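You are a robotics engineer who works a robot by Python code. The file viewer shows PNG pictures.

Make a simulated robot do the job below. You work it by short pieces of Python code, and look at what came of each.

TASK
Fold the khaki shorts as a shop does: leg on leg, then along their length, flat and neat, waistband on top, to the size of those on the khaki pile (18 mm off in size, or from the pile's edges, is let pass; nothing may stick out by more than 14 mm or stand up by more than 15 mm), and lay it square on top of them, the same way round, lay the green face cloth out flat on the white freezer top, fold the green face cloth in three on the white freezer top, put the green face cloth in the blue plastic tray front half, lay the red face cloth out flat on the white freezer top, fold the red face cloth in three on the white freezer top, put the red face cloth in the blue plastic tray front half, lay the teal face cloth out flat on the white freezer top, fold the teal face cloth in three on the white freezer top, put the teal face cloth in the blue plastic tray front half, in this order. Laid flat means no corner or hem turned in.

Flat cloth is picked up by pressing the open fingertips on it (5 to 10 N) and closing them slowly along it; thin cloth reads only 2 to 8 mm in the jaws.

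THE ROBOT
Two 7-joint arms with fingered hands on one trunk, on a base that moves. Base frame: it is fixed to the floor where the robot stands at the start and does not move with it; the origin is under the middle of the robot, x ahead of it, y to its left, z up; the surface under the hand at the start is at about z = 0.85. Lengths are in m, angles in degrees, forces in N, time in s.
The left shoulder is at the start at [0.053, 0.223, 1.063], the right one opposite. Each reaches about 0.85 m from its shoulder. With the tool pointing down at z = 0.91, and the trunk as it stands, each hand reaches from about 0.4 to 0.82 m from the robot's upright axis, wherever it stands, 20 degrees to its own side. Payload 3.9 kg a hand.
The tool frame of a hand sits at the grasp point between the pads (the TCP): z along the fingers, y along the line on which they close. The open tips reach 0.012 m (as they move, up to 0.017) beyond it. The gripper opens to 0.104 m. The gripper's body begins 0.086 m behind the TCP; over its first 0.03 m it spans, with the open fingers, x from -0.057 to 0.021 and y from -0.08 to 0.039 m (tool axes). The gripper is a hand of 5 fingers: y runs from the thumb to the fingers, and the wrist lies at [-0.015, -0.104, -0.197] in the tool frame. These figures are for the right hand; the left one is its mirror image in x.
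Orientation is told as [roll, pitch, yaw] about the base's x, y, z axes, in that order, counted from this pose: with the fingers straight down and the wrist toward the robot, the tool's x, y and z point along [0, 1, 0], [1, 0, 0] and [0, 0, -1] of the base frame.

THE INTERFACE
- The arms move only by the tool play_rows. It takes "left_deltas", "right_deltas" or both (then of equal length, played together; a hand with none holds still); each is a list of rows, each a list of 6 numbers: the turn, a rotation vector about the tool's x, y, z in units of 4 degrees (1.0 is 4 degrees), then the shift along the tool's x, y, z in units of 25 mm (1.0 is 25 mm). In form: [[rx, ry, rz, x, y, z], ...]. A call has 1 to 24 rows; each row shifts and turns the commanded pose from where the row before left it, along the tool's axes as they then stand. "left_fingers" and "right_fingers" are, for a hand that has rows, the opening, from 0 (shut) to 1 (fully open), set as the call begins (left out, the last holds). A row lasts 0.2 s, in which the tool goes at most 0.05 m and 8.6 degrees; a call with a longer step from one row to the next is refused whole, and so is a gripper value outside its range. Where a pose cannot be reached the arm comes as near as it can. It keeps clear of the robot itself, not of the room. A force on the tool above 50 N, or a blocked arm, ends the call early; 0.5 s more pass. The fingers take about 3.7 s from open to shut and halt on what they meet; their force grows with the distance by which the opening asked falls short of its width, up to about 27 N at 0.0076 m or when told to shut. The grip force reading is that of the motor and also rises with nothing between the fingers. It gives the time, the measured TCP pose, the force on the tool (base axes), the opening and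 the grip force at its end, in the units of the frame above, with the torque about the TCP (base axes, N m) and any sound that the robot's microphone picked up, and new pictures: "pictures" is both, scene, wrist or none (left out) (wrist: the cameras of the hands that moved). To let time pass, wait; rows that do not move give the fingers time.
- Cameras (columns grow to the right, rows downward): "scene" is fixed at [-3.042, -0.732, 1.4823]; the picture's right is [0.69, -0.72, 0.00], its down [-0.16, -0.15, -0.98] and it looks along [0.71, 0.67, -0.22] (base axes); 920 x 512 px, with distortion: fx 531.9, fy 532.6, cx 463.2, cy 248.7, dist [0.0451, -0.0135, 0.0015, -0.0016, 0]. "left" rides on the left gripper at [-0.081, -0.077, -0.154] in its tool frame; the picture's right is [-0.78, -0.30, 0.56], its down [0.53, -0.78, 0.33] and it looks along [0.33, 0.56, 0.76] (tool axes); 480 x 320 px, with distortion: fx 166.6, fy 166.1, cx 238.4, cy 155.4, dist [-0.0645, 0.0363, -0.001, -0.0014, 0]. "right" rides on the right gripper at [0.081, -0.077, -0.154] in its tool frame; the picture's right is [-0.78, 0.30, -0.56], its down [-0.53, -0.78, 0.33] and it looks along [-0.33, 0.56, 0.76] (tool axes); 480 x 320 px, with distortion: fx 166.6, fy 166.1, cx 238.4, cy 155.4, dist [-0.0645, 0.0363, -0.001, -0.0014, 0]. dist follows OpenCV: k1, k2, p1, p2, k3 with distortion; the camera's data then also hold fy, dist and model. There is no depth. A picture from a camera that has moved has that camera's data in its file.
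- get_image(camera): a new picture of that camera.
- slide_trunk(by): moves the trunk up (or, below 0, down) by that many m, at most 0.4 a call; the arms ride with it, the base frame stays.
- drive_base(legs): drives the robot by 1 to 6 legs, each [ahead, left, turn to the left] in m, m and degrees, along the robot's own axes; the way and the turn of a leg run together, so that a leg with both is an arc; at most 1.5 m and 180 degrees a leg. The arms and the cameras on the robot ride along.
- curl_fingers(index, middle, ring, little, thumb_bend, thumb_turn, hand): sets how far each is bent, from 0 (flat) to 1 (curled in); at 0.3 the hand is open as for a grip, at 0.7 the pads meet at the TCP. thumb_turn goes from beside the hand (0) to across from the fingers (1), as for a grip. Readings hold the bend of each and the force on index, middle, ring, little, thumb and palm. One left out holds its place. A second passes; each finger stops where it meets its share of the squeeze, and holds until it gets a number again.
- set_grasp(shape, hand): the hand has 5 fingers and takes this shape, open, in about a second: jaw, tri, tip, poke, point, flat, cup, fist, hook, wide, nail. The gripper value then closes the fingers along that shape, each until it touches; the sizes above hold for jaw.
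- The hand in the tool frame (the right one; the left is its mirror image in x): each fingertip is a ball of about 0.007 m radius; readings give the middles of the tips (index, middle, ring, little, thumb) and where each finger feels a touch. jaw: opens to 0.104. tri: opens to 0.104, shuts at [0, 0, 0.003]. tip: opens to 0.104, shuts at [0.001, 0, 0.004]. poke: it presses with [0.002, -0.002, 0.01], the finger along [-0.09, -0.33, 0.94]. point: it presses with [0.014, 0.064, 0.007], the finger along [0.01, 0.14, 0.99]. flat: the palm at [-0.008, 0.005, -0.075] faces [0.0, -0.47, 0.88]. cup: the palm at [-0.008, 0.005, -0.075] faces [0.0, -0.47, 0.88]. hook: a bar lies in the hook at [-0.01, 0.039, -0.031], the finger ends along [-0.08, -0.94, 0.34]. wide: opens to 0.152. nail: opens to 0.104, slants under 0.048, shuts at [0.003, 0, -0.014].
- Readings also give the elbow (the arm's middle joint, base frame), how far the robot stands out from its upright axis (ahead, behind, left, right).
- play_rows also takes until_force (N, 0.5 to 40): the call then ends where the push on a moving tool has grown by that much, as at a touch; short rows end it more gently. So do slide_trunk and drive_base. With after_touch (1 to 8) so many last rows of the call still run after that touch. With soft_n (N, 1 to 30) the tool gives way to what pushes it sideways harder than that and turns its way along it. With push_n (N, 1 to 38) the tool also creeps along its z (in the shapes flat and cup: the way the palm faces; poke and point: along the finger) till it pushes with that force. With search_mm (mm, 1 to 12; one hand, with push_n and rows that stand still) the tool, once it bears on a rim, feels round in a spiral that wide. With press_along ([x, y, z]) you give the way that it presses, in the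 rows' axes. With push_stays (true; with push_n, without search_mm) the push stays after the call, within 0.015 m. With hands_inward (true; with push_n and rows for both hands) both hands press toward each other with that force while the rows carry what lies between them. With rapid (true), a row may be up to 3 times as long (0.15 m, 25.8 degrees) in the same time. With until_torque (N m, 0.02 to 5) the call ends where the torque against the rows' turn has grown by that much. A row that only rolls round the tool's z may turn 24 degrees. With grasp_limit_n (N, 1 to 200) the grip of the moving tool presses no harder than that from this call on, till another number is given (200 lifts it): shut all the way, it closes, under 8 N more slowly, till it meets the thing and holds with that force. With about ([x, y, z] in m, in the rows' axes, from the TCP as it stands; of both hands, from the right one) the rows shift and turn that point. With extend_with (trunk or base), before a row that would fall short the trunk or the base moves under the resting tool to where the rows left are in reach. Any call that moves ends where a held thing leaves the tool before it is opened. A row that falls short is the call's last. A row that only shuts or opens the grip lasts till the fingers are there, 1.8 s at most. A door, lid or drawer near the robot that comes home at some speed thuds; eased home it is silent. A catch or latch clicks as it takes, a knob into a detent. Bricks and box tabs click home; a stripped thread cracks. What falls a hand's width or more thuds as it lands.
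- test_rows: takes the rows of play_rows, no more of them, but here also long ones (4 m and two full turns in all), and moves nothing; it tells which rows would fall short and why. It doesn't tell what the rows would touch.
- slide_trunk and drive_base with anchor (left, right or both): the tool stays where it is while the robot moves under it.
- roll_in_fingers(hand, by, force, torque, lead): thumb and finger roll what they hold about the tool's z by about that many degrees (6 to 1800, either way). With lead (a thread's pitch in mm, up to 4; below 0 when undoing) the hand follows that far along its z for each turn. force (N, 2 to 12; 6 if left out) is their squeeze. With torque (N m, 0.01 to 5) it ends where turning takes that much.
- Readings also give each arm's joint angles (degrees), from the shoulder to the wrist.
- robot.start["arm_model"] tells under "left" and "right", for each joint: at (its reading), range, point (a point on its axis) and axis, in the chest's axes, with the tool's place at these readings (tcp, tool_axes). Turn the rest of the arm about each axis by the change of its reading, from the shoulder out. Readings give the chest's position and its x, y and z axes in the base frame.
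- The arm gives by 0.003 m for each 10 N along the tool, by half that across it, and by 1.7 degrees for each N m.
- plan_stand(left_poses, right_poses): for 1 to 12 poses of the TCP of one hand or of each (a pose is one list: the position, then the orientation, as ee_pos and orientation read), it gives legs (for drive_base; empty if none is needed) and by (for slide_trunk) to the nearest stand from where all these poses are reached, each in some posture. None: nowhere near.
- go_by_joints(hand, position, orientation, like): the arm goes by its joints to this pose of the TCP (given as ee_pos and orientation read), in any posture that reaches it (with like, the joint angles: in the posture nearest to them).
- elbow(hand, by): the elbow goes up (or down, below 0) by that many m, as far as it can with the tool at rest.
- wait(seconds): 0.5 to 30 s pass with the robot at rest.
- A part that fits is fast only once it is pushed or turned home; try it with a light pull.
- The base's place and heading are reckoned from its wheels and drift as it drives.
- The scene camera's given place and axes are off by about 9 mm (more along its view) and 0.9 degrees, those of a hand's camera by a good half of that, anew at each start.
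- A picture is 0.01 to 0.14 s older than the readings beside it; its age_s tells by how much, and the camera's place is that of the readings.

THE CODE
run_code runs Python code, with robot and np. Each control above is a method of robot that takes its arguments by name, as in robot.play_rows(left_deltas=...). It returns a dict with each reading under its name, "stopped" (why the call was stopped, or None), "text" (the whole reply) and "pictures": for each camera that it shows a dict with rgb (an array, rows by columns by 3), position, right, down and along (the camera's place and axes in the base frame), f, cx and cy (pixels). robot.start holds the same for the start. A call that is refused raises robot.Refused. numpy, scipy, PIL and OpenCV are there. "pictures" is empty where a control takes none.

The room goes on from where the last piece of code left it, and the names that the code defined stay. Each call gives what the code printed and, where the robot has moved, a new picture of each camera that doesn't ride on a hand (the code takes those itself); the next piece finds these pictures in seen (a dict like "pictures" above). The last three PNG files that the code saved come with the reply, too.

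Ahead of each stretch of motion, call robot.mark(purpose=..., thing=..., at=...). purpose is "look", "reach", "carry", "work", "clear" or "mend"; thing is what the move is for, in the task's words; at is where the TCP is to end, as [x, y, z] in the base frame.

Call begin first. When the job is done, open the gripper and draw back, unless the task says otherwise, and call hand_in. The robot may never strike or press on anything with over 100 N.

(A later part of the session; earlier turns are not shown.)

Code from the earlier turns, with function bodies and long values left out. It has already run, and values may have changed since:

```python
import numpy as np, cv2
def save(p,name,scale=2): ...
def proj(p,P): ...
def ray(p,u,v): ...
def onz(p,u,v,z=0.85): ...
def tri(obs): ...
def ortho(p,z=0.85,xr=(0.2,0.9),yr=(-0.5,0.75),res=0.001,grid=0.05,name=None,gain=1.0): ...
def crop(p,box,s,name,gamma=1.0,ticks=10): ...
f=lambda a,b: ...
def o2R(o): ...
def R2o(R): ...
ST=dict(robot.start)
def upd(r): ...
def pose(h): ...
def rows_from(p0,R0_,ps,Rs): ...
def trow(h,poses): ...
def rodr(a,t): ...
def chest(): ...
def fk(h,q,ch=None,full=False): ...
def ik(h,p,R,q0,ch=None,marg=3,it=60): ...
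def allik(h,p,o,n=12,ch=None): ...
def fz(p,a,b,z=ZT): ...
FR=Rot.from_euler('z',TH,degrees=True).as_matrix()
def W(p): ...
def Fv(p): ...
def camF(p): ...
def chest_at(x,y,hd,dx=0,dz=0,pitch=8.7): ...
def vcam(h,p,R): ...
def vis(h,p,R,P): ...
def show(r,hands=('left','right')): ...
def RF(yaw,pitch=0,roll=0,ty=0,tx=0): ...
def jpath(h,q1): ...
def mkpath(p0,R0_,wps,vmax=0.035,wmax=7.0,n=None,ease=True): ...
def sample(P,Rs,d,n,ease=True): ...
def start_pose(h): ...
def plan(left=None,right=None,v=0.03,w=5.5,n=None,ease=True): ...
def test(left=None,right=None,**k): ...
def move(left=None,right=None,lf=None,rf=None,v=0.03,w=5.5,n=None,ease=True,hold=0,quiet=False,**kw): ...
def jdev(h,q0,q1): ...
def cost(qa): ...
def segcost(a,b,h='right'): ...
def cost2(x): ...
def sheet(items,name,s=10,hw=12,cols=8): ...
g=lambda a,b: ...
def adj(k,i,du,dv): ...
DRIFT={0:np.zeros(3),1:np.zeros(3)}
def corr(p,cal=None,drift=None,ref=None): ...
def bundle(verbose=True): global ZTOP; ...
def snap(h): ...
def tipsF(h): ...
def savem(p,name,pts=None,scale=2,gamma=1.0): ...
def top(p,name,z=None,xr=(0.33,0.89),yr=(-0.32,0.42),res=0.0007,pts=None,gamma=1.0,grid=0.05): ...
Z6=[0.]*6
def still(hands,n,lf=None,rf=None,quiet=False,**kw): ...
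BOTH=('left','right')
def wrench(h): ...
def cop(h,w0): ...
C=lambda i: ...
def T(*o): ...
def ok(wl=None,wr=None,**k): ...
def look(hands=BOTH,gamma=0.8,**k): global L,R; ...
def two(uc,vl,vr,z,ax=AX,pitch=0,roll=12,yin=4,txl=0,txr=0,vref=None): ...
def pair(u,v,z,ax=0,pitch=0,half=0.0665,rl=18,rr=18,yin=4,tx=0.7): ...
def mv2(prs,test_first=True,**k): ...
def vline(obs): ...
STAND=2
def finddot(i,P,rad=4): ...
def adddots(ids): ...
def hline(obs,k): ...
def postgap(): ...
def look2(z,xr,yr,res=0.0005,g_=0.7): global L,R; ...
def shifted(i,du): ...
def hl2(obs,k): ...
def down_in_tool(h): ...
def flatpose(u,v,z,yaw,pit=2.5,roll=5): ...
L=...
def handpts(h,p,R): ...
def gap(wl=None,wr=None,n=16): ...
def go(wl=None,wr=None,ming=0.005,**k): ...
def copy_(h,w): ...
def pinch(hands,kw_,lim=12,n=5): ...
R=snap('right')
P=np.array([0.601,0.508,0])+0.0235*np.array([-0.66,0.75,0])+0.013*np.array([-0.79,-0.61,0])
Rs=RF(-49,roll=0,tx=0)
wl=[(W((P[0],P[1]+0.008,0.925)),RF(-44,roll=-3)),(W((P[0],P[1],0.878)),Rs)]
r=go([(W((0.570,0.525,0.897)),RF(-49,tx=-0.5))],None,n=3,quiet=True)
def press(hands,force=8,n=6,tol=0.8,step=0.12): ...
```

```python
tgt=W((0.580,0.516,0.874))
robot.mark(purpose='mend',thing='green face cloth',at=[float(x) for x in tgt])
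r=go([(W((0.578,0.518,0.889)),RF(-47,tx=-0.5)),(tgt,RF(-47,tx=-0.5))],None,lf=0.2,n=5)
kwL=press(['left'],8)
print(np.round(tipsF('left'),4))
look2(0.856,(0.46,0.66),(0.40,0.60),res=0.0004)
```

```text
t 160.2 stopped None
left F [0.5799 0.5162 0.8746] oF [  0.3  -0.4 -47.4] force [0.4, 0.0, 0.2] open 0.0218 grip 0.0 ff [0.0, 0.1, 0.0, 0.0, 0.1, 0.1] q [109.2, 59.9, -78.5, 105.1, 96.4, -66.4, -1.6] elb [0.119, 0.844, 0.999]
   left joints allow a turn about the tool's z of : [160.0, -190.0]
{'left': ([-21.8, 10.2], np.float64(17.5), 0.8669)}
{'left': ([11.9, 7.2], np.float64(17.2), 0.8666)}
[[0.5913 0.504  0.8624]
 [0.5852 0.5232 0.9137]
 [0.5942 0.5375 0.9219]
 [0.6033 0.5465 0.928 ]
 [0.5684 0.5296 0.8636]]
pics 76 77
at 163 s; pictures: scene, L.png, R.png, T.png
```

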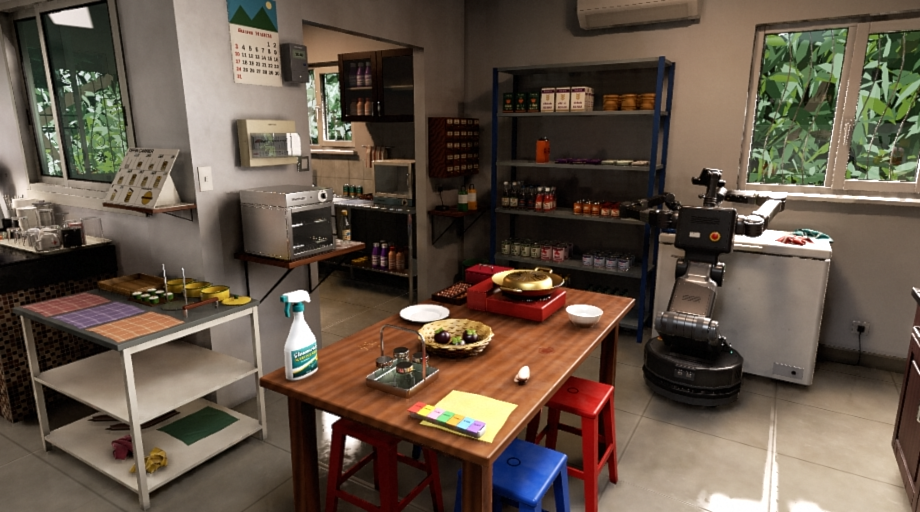

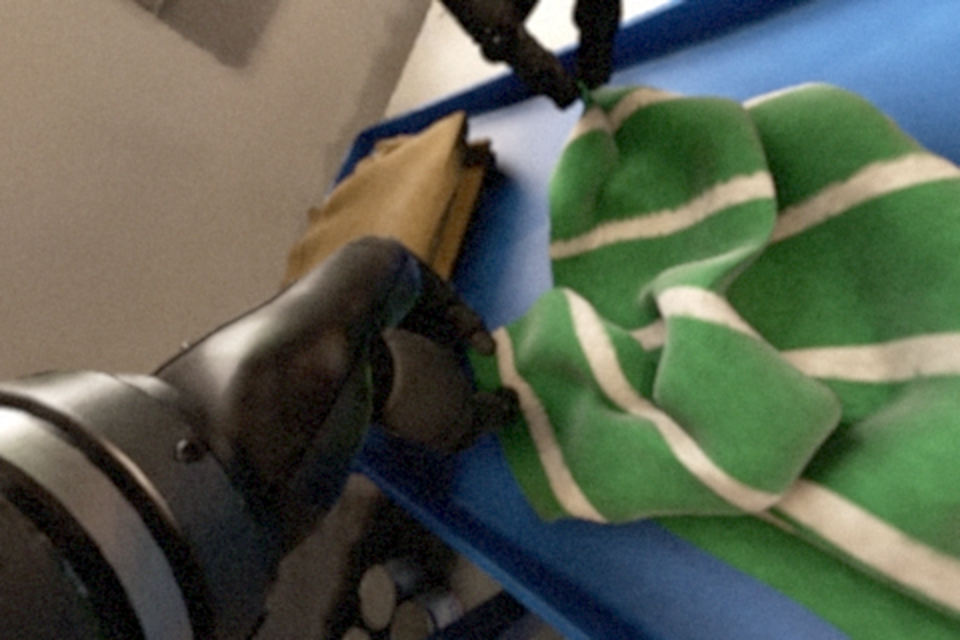

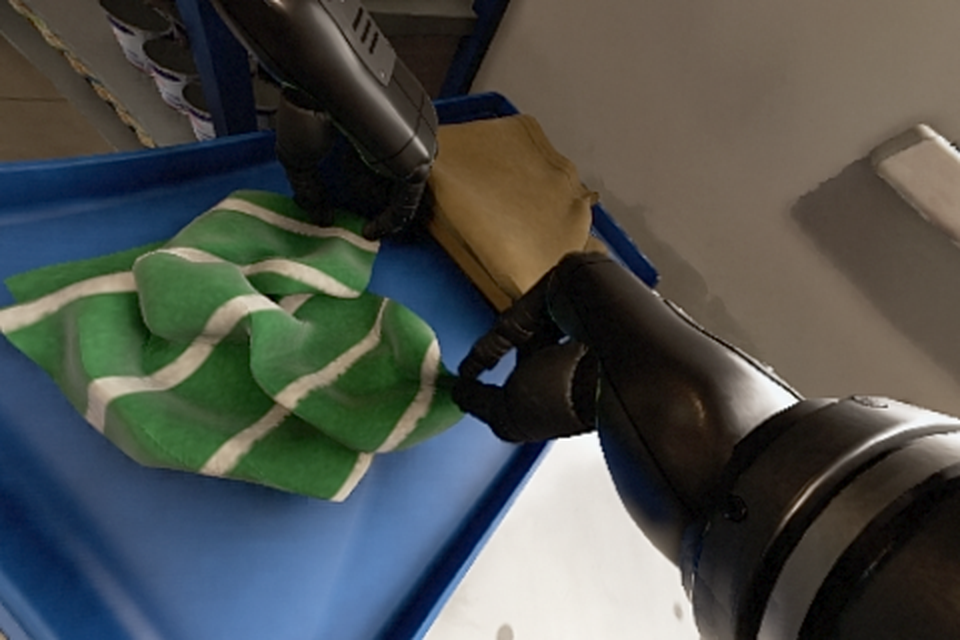

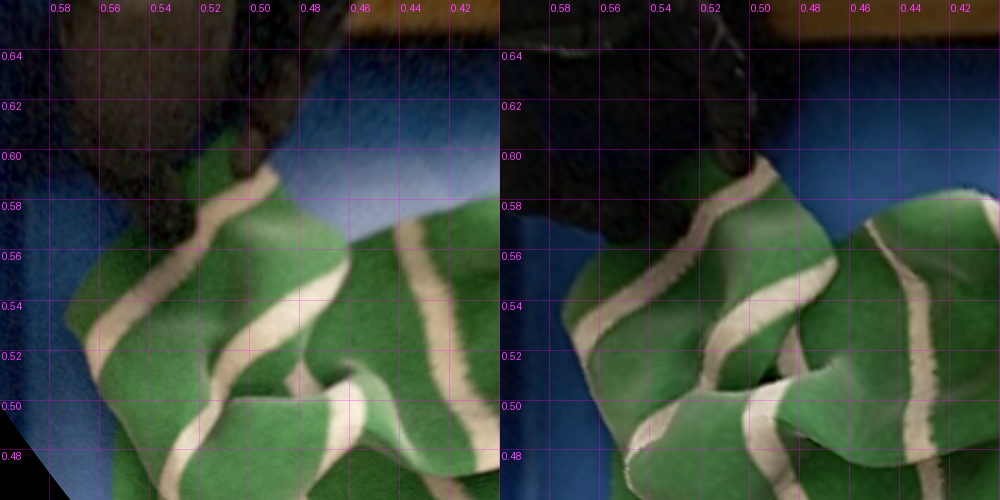

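```python
r=upd(robot.play_rows(left_deltas=[[-0.035,0,0,0,0,0]]+[Z6]*4,left_fingers=0,grasp_limit_n=12,**kwL));show(r,('left',))
print('tips apart',np.linalg.norm(np.array(ST['left_fingertips'][0])-ST['left_fingertips'][4]))
look2(0.856,(0.46,0.66),(0.40,0.60),res=0.0004)
```

```text
t 164.1 stopped None
left F [0.5809 0.5161 0.8669] oF [  0.6  -0.2 -47.2] force [-0.2, 1.1, 9.6] open 0.0 grip 11.8 ff [0.0, 0.1, 0.0, 0.1, 4.5, 0.0] q [108.2, 59.8, -78.7, 105.2, 95.4, -65.7, -1.5] elb [0.12, 0.844, 0.996]
   left_mean force : [0.27, -0.14, 8.15]
   left_touch : [None, None, None, None, [-0.0025, -0.0123, 0.0133]]
   right_mean force : [-0.24, 0.32, -0.38]
   left joints allow a turn about the tool's z of : [160.0, -190.0]
tips apart 0.013928747251637527
pics 78 79
at 164 s; pictures: scene, L.png, R.png, T.png
```

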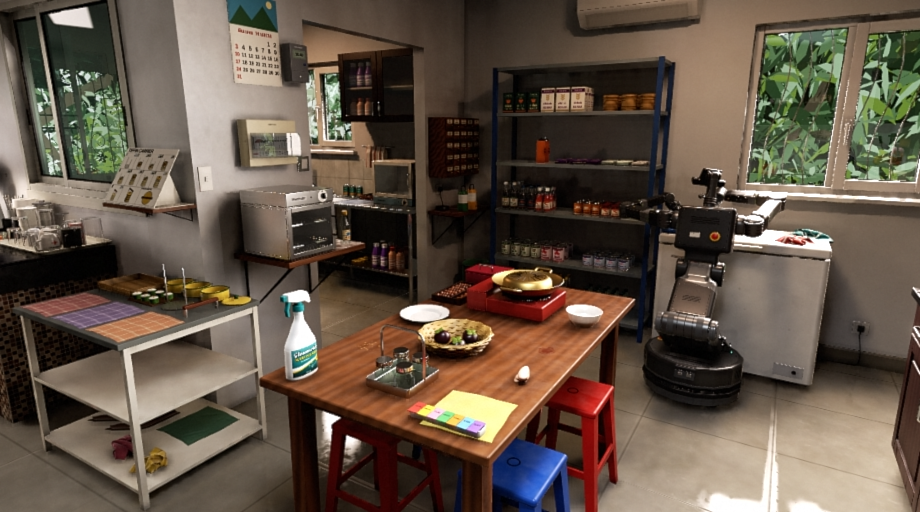

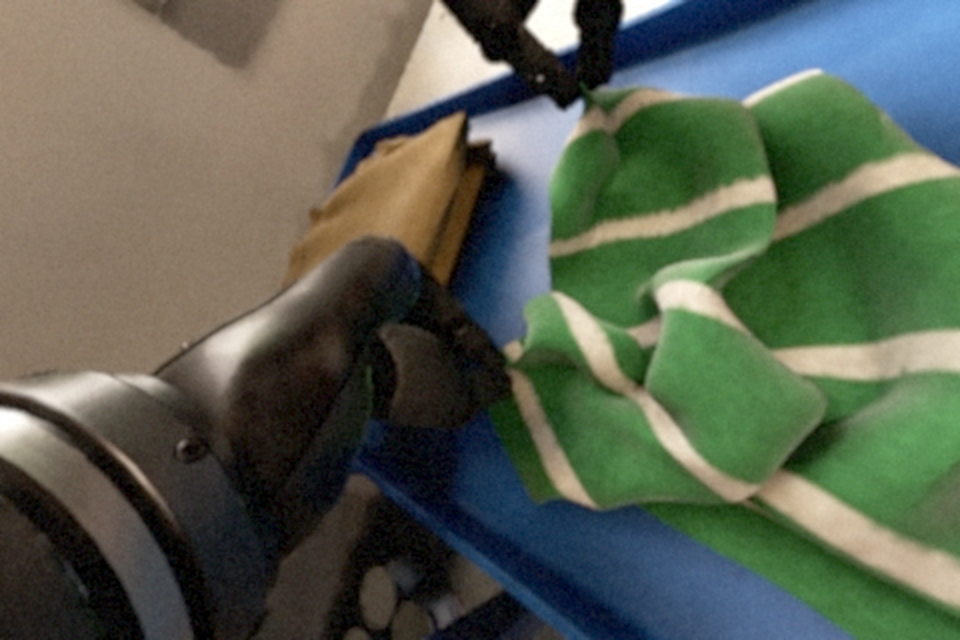

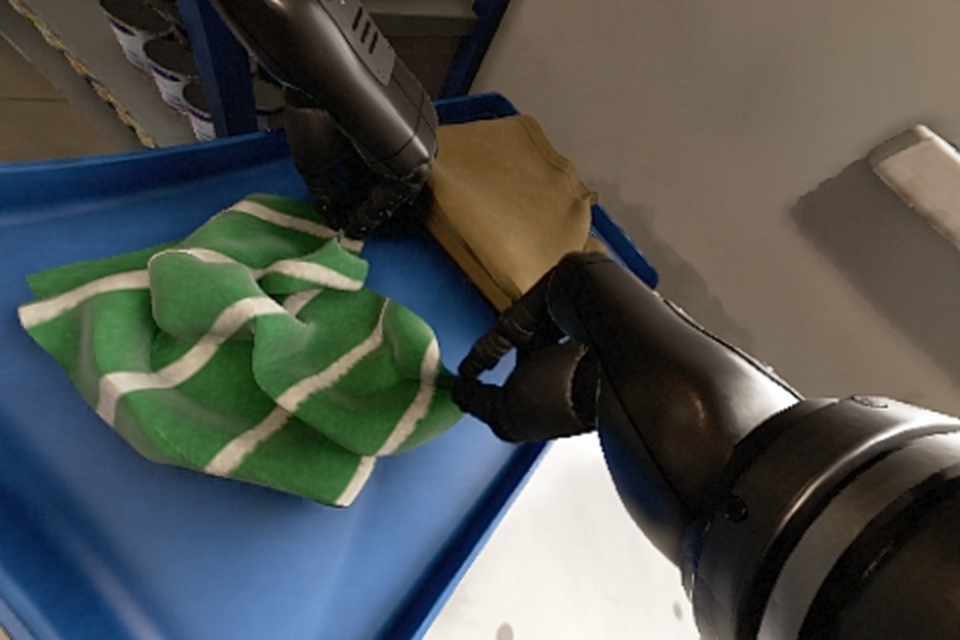

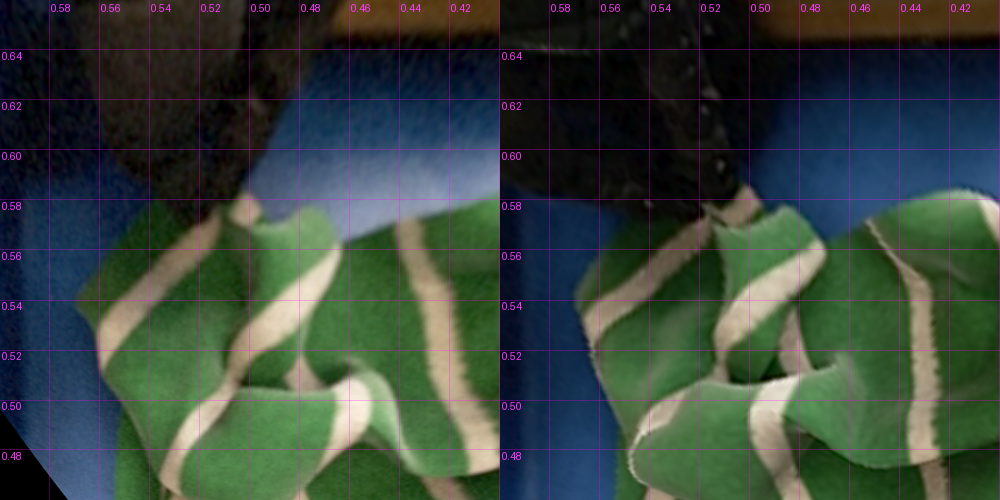

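```python
p1=((W((0.570,0.520,0.93)),RF(-35,pitch=-3,roll=-3)),(W((0.555,0.360,0.95)),RF(18,pitch=-3,roll=9)))
p2=pair(0.545,0.415,1.04,pitch=15,half=0.092,rl=12,rr=12,yin=8,tx=0)
p3=pair(0.53,0.34,1.15,pitch=28,half=0.098,rl=12,rr=12,yin=2,tx=0)
wl=[p[0] for p in(p1,p2,p3)];wr=[p[1] for p in(p1,p2,p3)]
print(gap(wl,wr),ok(wl,wr))
robot.mark(purpose='carry',thing='green face cloth',at=[float(x) for x in p3[1][0]])
r=go(wl,wr,n=14)
postgap()
for h in BOTH:print(h,'tips apart',np.linalg.norm(np.array(ST[h+'_fingertips'][0])-ST[h+'_fingertips'][4]))
look(xr=(0.33,0.9),yr=(-0.1,0.62),res=0.0012)
```

```text
0.039 True
t 168.2 stopped None
left F [0.5315 0.4384 1.145 ] oF [-11.3 -27.8  -2.1] force [0.7, -0.3, -0.1] open 0.0 grip 12.1 ff [0.0, 0.1, 0.1, 0.0, 0.0, 0.0] q [138.4, 48.2, -68.6, 116.3, 74.8, -86.1, 69.0] elb [0.137, 0.806, 1.117]
right F [0.5312 0.2429 1.1501] oF [ 10.8 -27.6   2.3] force [0.2, 0.3, -0.4] open 0.0 grip 12.2 ff [0.0, 0.1, 0.1, 0.0, 0.0, 0.1] q [148.3, 36.9, -80.0, 112.4, -104.5, 83.2, -100.9] elb [0.331, -0.031, 1.173]
   left joints allow a turn about the tool's z of : [200.0, -130.0]
   right joints allow a turn about the tool's z of : [300.0, -50.0]
post gap 0.2633394456597493 [0.31 0.76 1.12] [0.35 0.5  1.27]
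left tips apart 0.011304423912787418
right tips apart 0.013631214179228494
pics [80, 81]
at 169 s; pictures: scene, L.png, R.png, T.png
```

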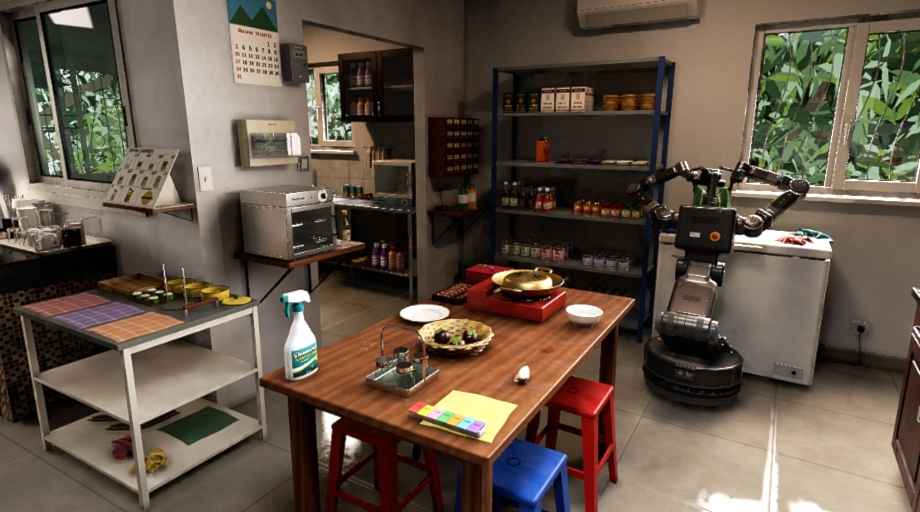

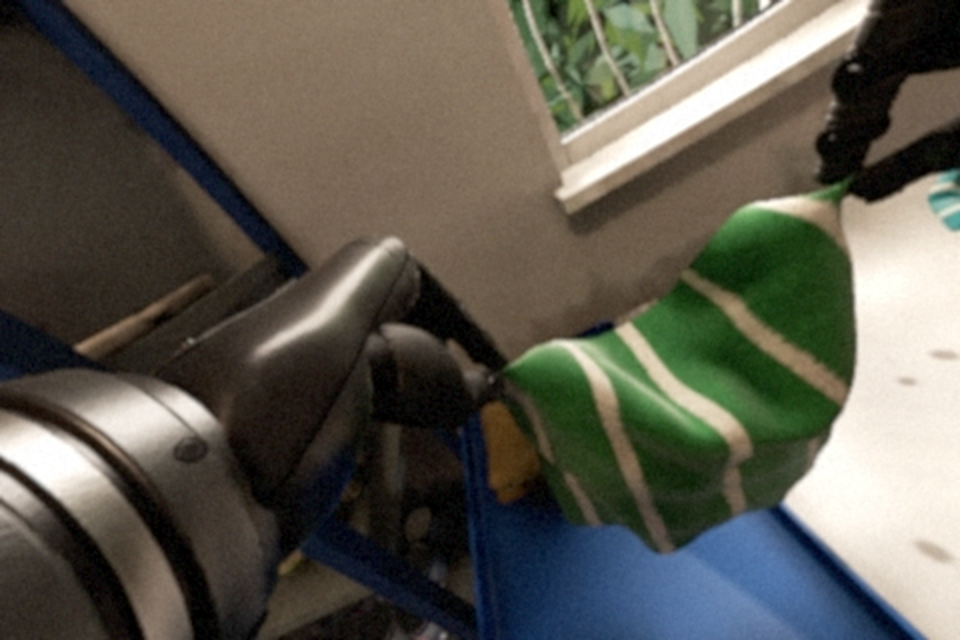

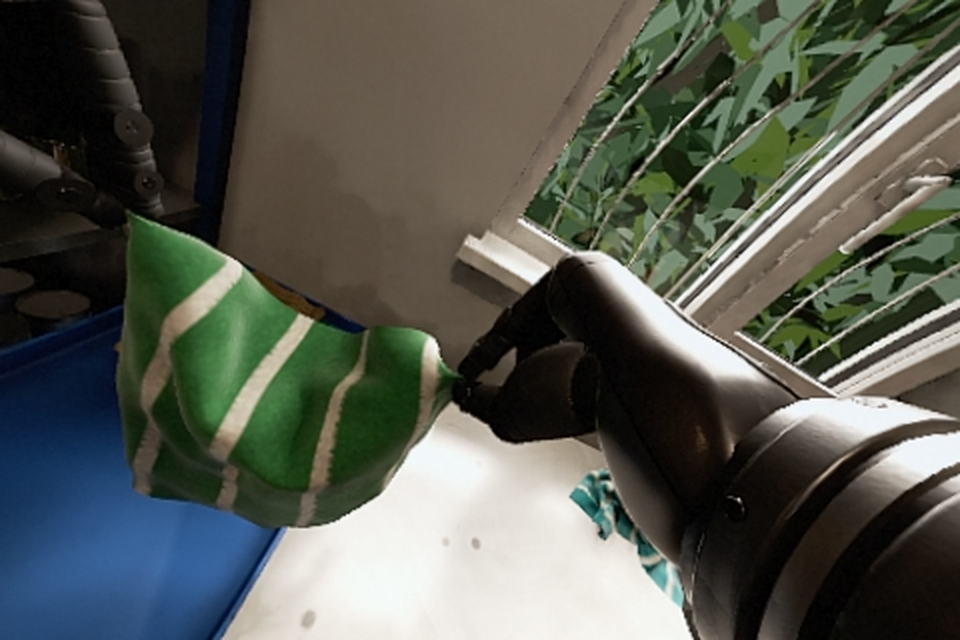

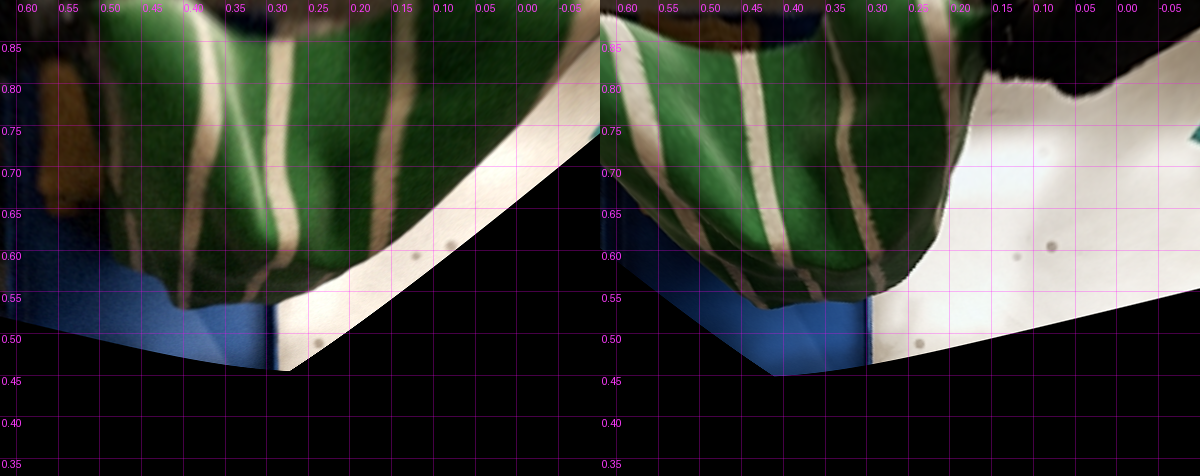

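```python
crop(seen['scene'],(640,150,840,270),5,'S.png',0.6)
crop(L,(220,70,470,300),4,'L.png',0.7);crop(R,(40,90,260,280),4,'R.png',0.7)
print(np.round(tipsF('left'),4),ST['left_fingertips'])
```

```text
[[0.5357 0.4352 1.1424]
 [0.5048 0.4595 1.192 ]
 [0.5014 0.4765 1.1969]
 [0.4999 0.4895 1.1979]
 [0.5285 0.443  1.1385]] [[-0.0021, 0.0026, 0.0048], [0.0091, -0.0024, -0.0573], [0.0244, -0.0037, -0.0667], [0.0367, -0.0049, -0.071], [0.0052, -0.0059, 0.0033]]
at 169 s; pictures: S.png, L.png, R.png
```

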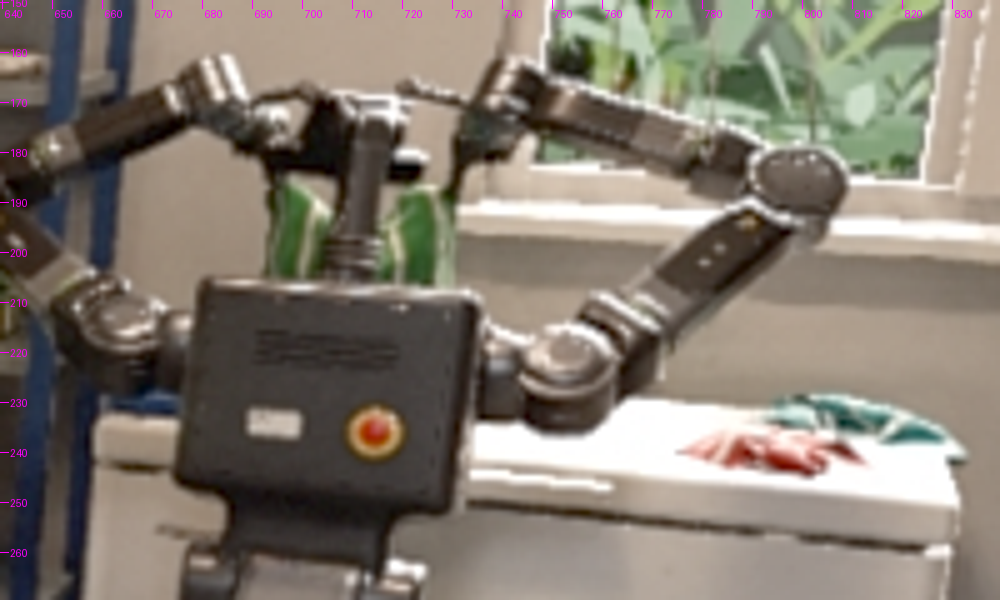

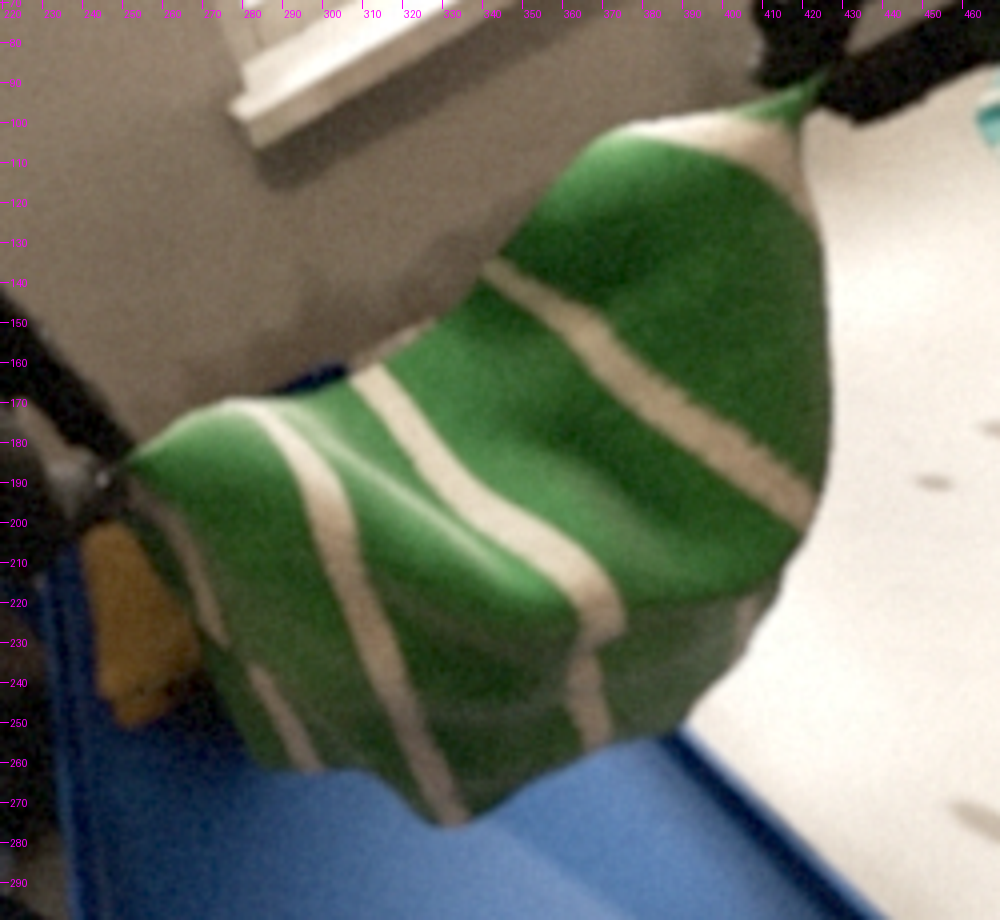

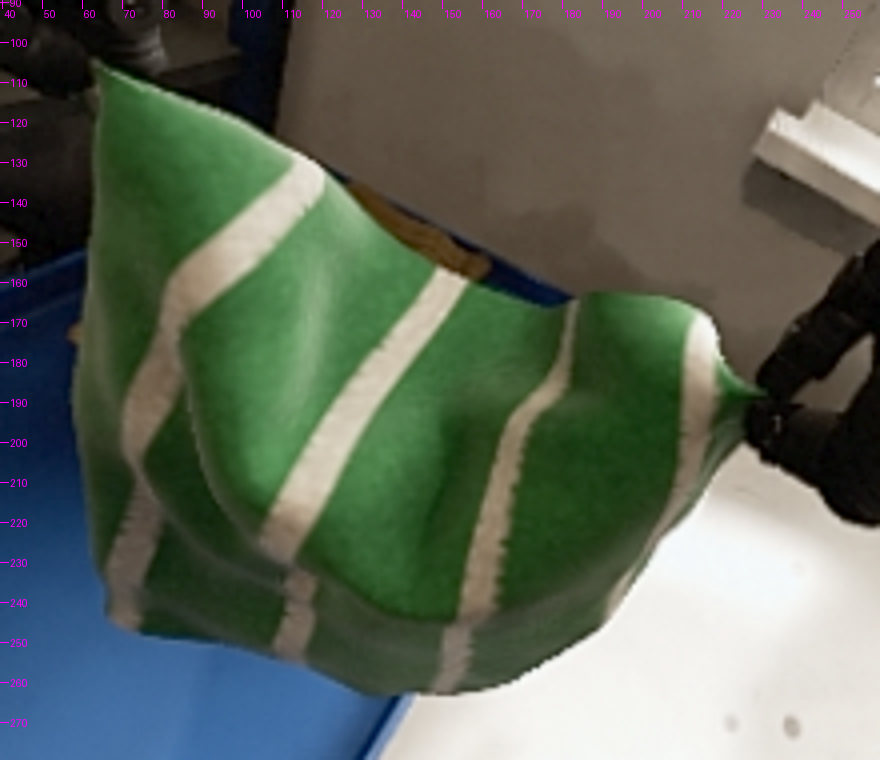

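```python
print('top3');a3=T((80,311,162),(81,152,158))
print('top4');a4=T((80,342,136),(81,182,165))
print('top2');a2=T((80,280,171),(81,117,130))
print('bot2');b2=T((80,333,275),(81,70,246))
print('bot3');b3=T((80,369,256),(81,112,253))
print('mid3');m3=T((80,370,228),(81,109,229))
pl=Fv(pose('left')[0]);pr=Fv(pose('right')[0])
print([round(np.linalg.norm(a-b),4) for a,b in((pl,a2),(a2,a3),(a3,a4),(a4,pr),(a3,m3),(m3,b3),(a2,b2))])
```

```text
top3
[0.5712 0.3533 1.095 ] [(-0.1, -0.2), (-0.1, 0.2)]
top4
[0.5604 0.3097 1.1185] [(-0.2, -0.2), (-0.1, 0.2)]
top2
[0.5535 0.3972 1.1228] [(-0.9, -1.5), (-1.0, 1.5)]
bot2
[0.5059 0.4011 0.9219] [(0.1, 0.3), (0.2, -0.2)]
bot3
[0.5063 0.3418 0.9416] [(-0.7, -1.0), (-0.7, 1.0)]
mid3
[0.4867 0.3426 1.0482] [(-0.1, -0.1), (-0.1, 0.2)]
[np.float64(0.0517), np.float64(0.0549), np.float64(0.0506), np.float64(0.0795), np.float64(0.0972), np.float64(0.1084), np.float64(0.2065)]
at 169 s; pictures: none, as the robot has not moved
```

```python
pA=pair(0.48,0.22,1.15,pitch=26,half=0.108,rl=8,rr=8,yin=4,tx=0)
pB=pair(0.42,0.125,1.14,pitch=22,half=0.113,rl=8,rr=8,yin=4,tx=0)
wl=[p[0] for p in(pA,pB)];wr=[p[1] for p in(pA,pB)]
print(gap(wl,wr),ok(wl,wr))
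for u,z,pt in((0.37,1.08,20),(0.39,1.08,20),(0.37,1.08,10)):
    pC=pair(u,0.125,z,pitch=pt,half=0.113,rl=8,rr=8,yin=4,tx=0)
    print(u,z,pt,ok(wl+[pC[0]],wr+[pC[1]]))
print({k:v for k,v in ST.items() if 'stand' in k or 'chest' in k or 'out' in k})
```

```text
left hand would fall short: row 9 (row 9: the arm would meet the robot's body; short by 0.016 m and 1.0 degrees; the last pose is in reach with the trunk moved by 0.1 m; with extend_with the robot looks for a place from which the rows are in reach)
left 
0.039 False
left hand would fall short: row 8, 9, 10, 11, 12 (row 8: the arm would meet the robot's body; short by 0.009 m and 0.0 degrees; the last pose is in reach with the trunk moved by 0.1 m; with extend_with the robot looks for a place from which the rows are in reach)
left 
0.37 1.08 20 False
left hand would fall short: row 8, 9, 10, 11, 12 (row 8: the arm would meet the robot's body; short by 0.005 m and 0.0 degrees; the last pose is in reach with the trunk moved by 0.1 m; with extend_with the robot looks for a place from which the rows are in reach)
left 
0.39 1.08 20 False
left hand would fall short: row 8, 9, 10, 11, 12 (row 8: the arm would meet the robot's body; short by 0.009 m and 0.0 degrees; the last pose is in reach with the trunk moved by 0.1 m; with extend_with the robot looks for a place from which the rows are in reach)
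left 
0.37 1.08 10 False
{'stands out': [0.52, 0.44, 0.53, 0.47], 'chest position': [0.0147, 0.3131, 0.9933], 'chest axes': [[0.9414, 0.2098, -0.2642], [-0.2178, 0.976, -0.0008], [0.2577, 0.0583, 0.9645]], "left joints allow a turn about the tool's z of": [200.0, -130.0], "right joints allow a turn about the tool's z of": [300.0, -50.0]}
at 170 s; pictures: scene
```

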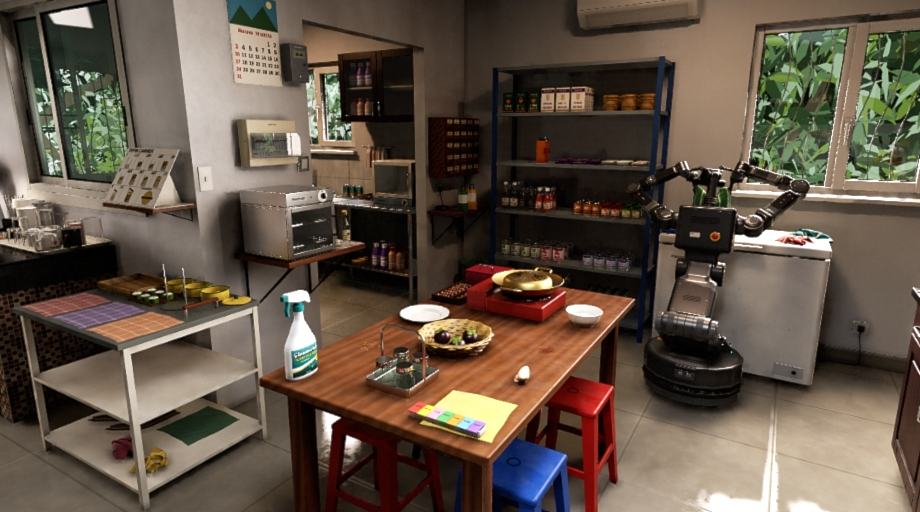

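```python
print(STAND,DRIFT)
robot.mark(purpose='carry',thing='green face cloth',at=[float(x) for x in W((0.531,0.083,1.15))])
r=robot.drive_base(legs=[[0,-0.16,0]]);show(r)
STAND=3;DRIFT[3]=DRIFT[2].copy()
look(xr=(0.33,0.9),yr=(-0.3,0.45),res=0.0012)
crop(r['pictures']['scene'],(660,150,860,270),5,'S.png',0.6)
for u,z,pt in((0.42,1.14,22),(0.39,1.08,20),(0.37,1.08,20),(0.37,1.08,10)):
    pC=pair(u,0.125,z,pitch=pt,half=0.113,rl=8,rr=8,yin=4,tx=0)
    print(u,z,pt,ok([pC[0]],[pC[1]]))
```

```text
2 {0: array([-0.0014,  0.0015,  0.0009]), 1: array([0.0007, 0.0006, 0.0003]), 2: array([0., 0., 0.])}
t 171.4 stopped None
left F [0.532  0.2737 1.1451] oF [-11.2 -27.8  -2.3] force [0.8, -0.2, 0.3] open 0.0 grip 11.5 ff [0.0, 0.1, 0.0, 0.1, 0.0, 0.0] q [138.4, 48.2, -68.6, 116.3, 74.8, -86.1, 68.9] elb [0.174, 0.647, 1.117]
right F [0.5308 0.0777 1.1502] oF [ 10.9 -27.9   2.1] force [0.2, 0.4, -0.6] open 0.0 grip 12.5 ff [0.0, 0.0, 0.0, 0.0, 0.1, 0.1] q [148.3, 37.1, -80.0, 112.8, -104.8, 83.1, -100.8] elb [0.366, -0.191, 1.173]
pics [82, 83]
0.42 1.14 22 True
0.39 1.08 20 True
left hand would fall short: row 7 (row 7: the arm would meet the robot's body; short by 0.011 m and 1.0 degrees; the last pose is in reach with the trunk moved by -0.05 m; with extend_with the robot looks for a place from which the rows are in reach)
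left 
0.37 1.08 20 False
0.37 1.08 10 True
at 173 s; pictures: scene, R.png, T.png, S.png
```

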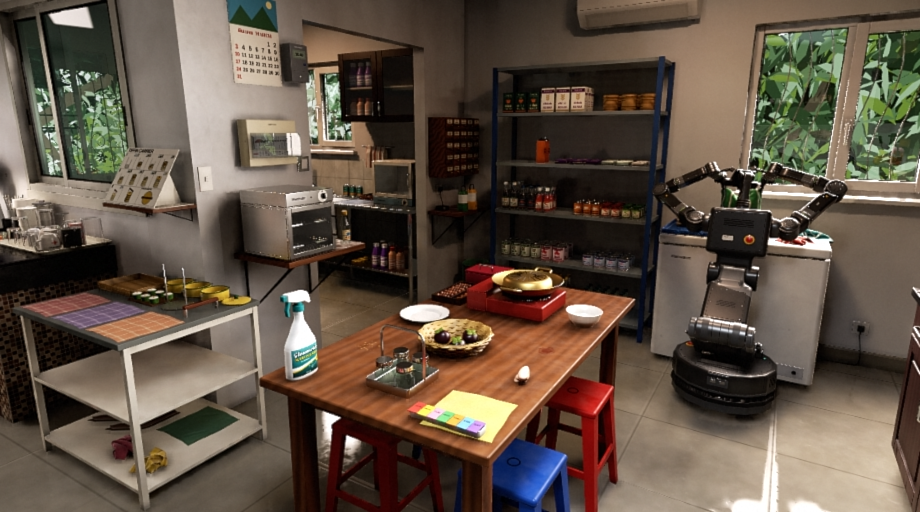

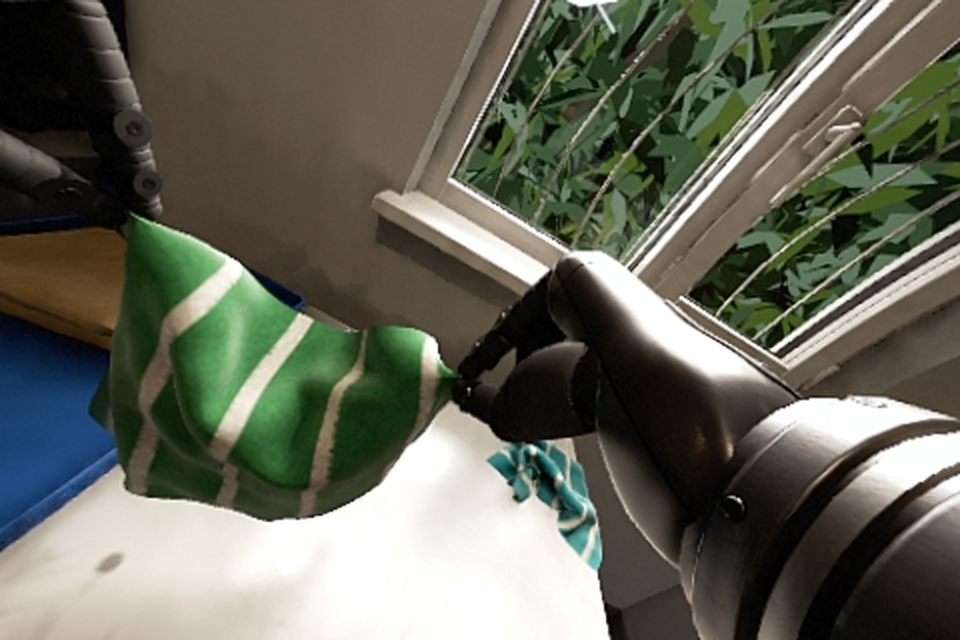

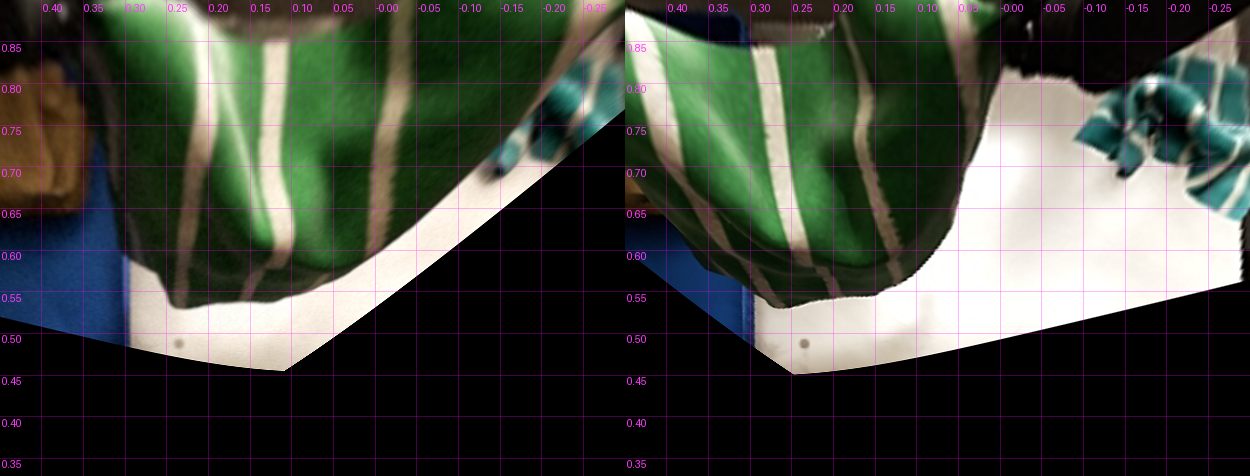

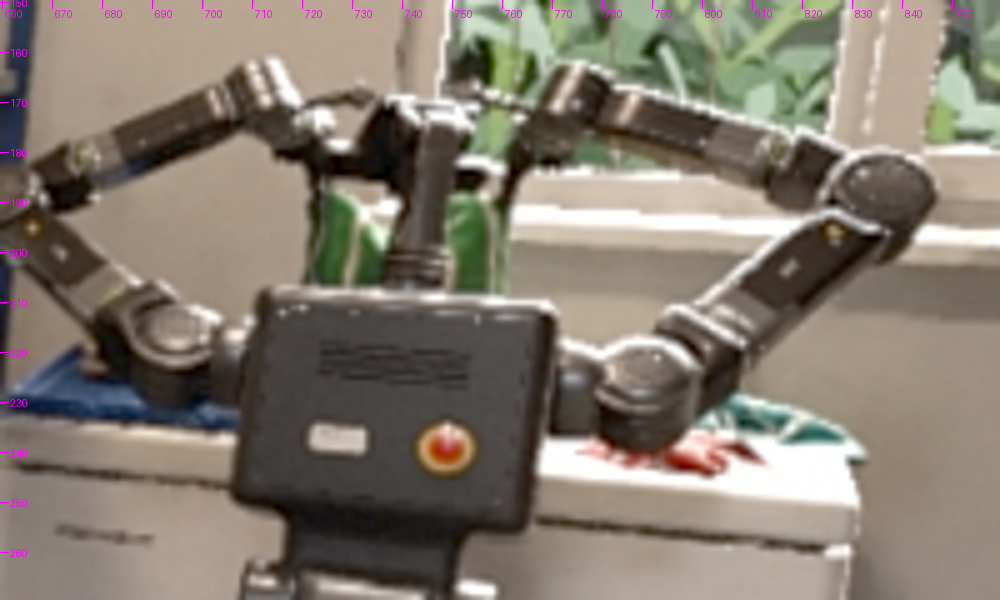

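```python
crop(L,(220,150,440,300),5,'L.png',0.6);crop(R,(20,160,220,280),5,'R.png',0.6)
```

```text
at 173 s; pictures: L.png, R.png
```

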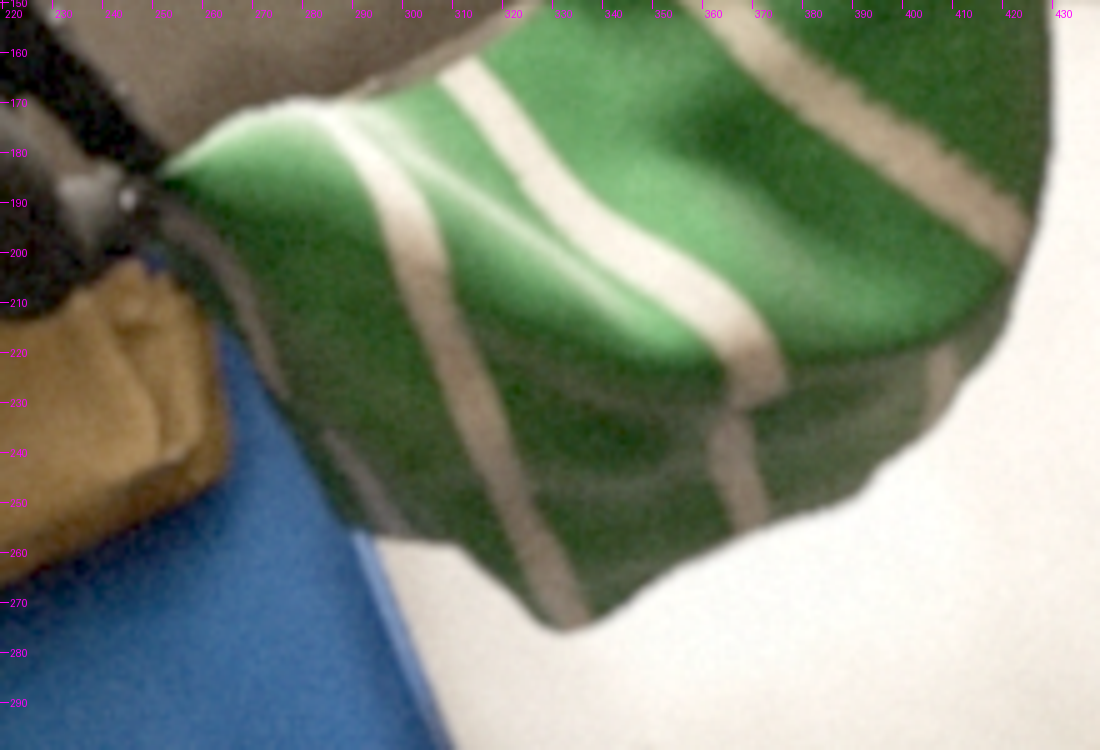

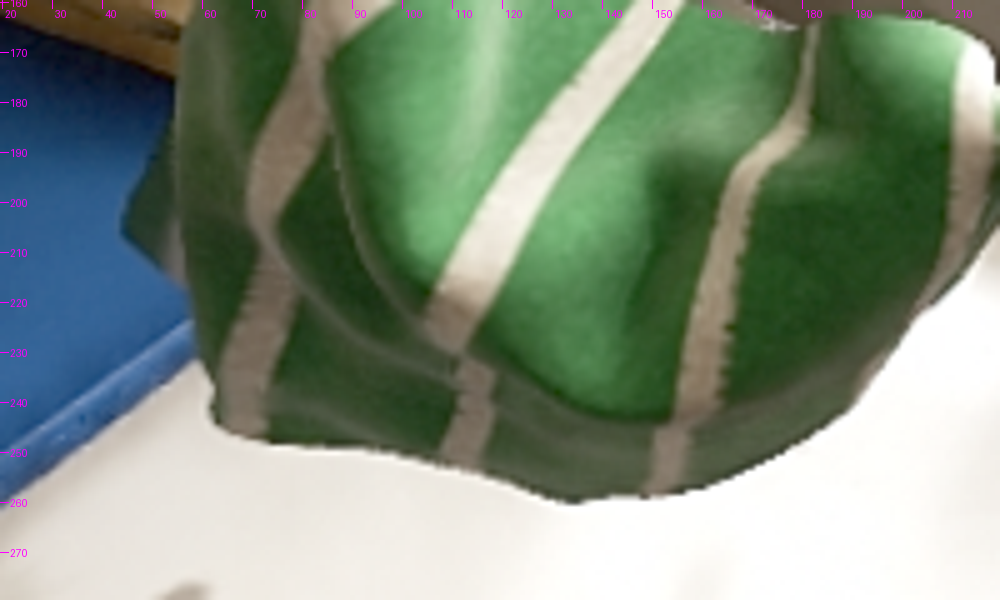

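```python
c3=T((82,289,255),(83,44,205))
b2=T((82,334,275),(83,68,247))
b3=T((82,369,255),(83,112,253))
b34=T((82,391,249),(83,134,260))
b4=T((82,406,234),(83,151,258))
print(np.linalg.norm(c3-Fv(pose('left')[0])))
```

```text
[0.5198 0.2801 0.9898] [(1.9, 3.3), (3.5, -3.6)]
[0.5033 0.2359 0.9296] [(0.1, 0.2), (0.2, -0.2)]
[0.5066 0.1777 0.9452] [(-0.8, -1.1), (-0.8, 1.1)]
[0.5107 0.1449 0.934 ] [(-2.1, -2.7), (-1.6, 2.4)]
[0.5115 0.1226 0.9586] [(-2.6, -2.9), (-1.6, 2.6)]
0.1559341049443627
at 173 s; pictures: none, as the robot has not moved
```

```python
L=snap('left');R=snap('right');print(L['id'],R['id'])
crop(L,(220,150,440,300),5,'L.png',0.6);crop(R,(20,160,220,280),5,'R.png',0.6)
```

```text
84 85
at 175 s; pictures: L.png, R.png
```

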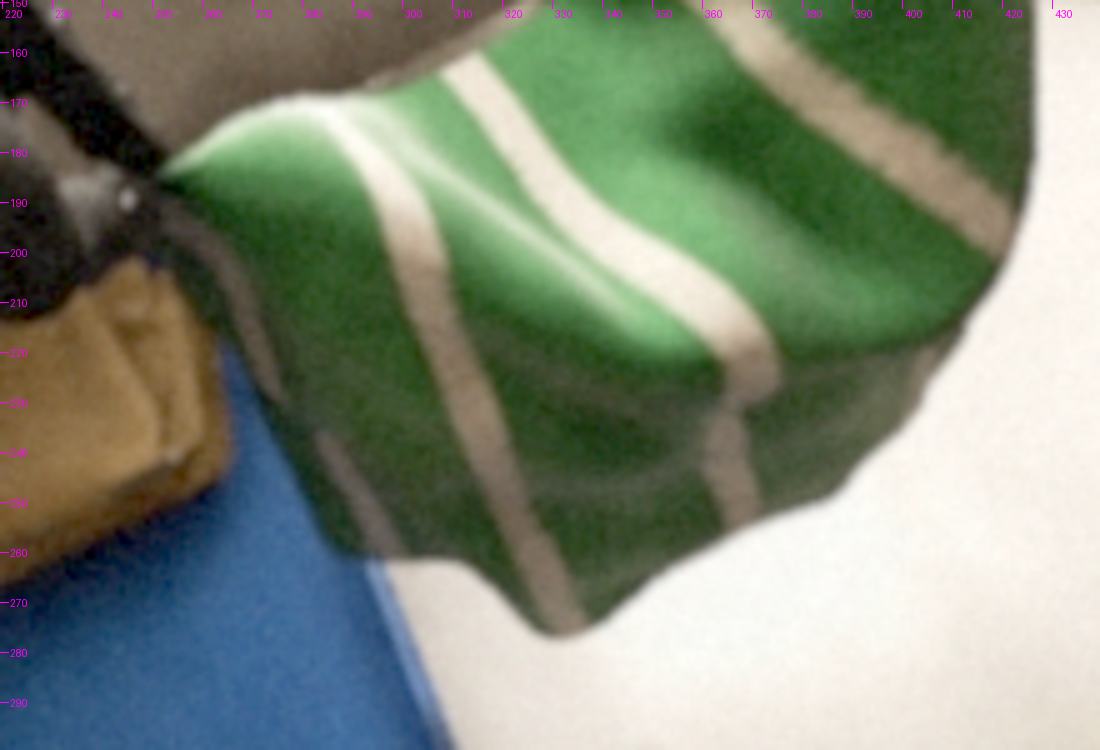

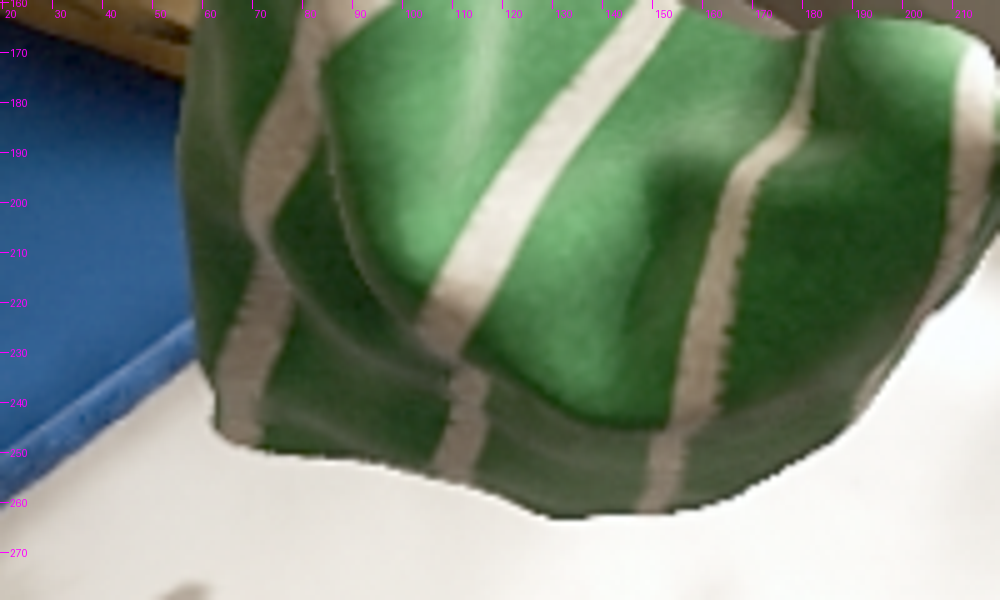

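```python
pA=pair(0.46,0.145,1.145,pitch=22,half=0.109,rl=8,rr=8,yin=4,tx=0)
pB=pair(0.385,0.125,1.125,pitch=12,half=0.115,rl=8,rr=8,yin=4,tx=0)
wl=[p[0] for p in(pA,pB)];wr=[p[1] for p in(pA,pB)]
robot.mark(purpose='work',thing='green face cloth',at=[float(x) for x in pB[1][0]])
r=go(wl,wr,n=10,hold=2)
look(xr=(0.2,0.8),yr=(-0.2,0.45),res=0.0012)
for h in BOTH:print(h,'tips apart',np.linalg.norm(np.array(ST[h+'_fingertips'][0])-ST[h+'_fingertips'][4]))
```

```text
t 177.9 stopped None
left F [0.3849 0.2408 1.1251] oF [ -7.  -11.8  -4. ] force [0.4, 0.0, 0.0] open 0.0 grip 11.8 ff [0.0, 0.1, 0.0, 0.0, 0.0, 0.0] q [149.7, 40.4, -62.3, 121.4, 101.9, -104.3, 84.3] elb [0.17, 0.613, 1.172]
right F [0.3857 0.0116 1.1249] oF [  6.9 -12.1   4.2] force [0.3, 0.1, 0.0] open 0.0 grip 11.9 ff [0.1, 0.0, 0.0, 0.0, 0.0, 0.0] q [157.1, 47.9, -70.9, 122.6, -74.6, 98.2, -101.2] elb [0.32, -0.251, 1.171]
   left_mean force : [0.39, -0.07, 0.06]
   right_mean force : [0.13, 0.23, -0.33]
   left joints allow a turn about the tool's z of : [170.0, -50.0]
   right joints allow a turn about the tool's z of : [50.0, -80.0]
pics [86, 87]
left tips apart 0.010876580344942982
right tips apart 0.013631214179228494
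at 178 s; pictures: scene, L.png, R.png, T.png
```

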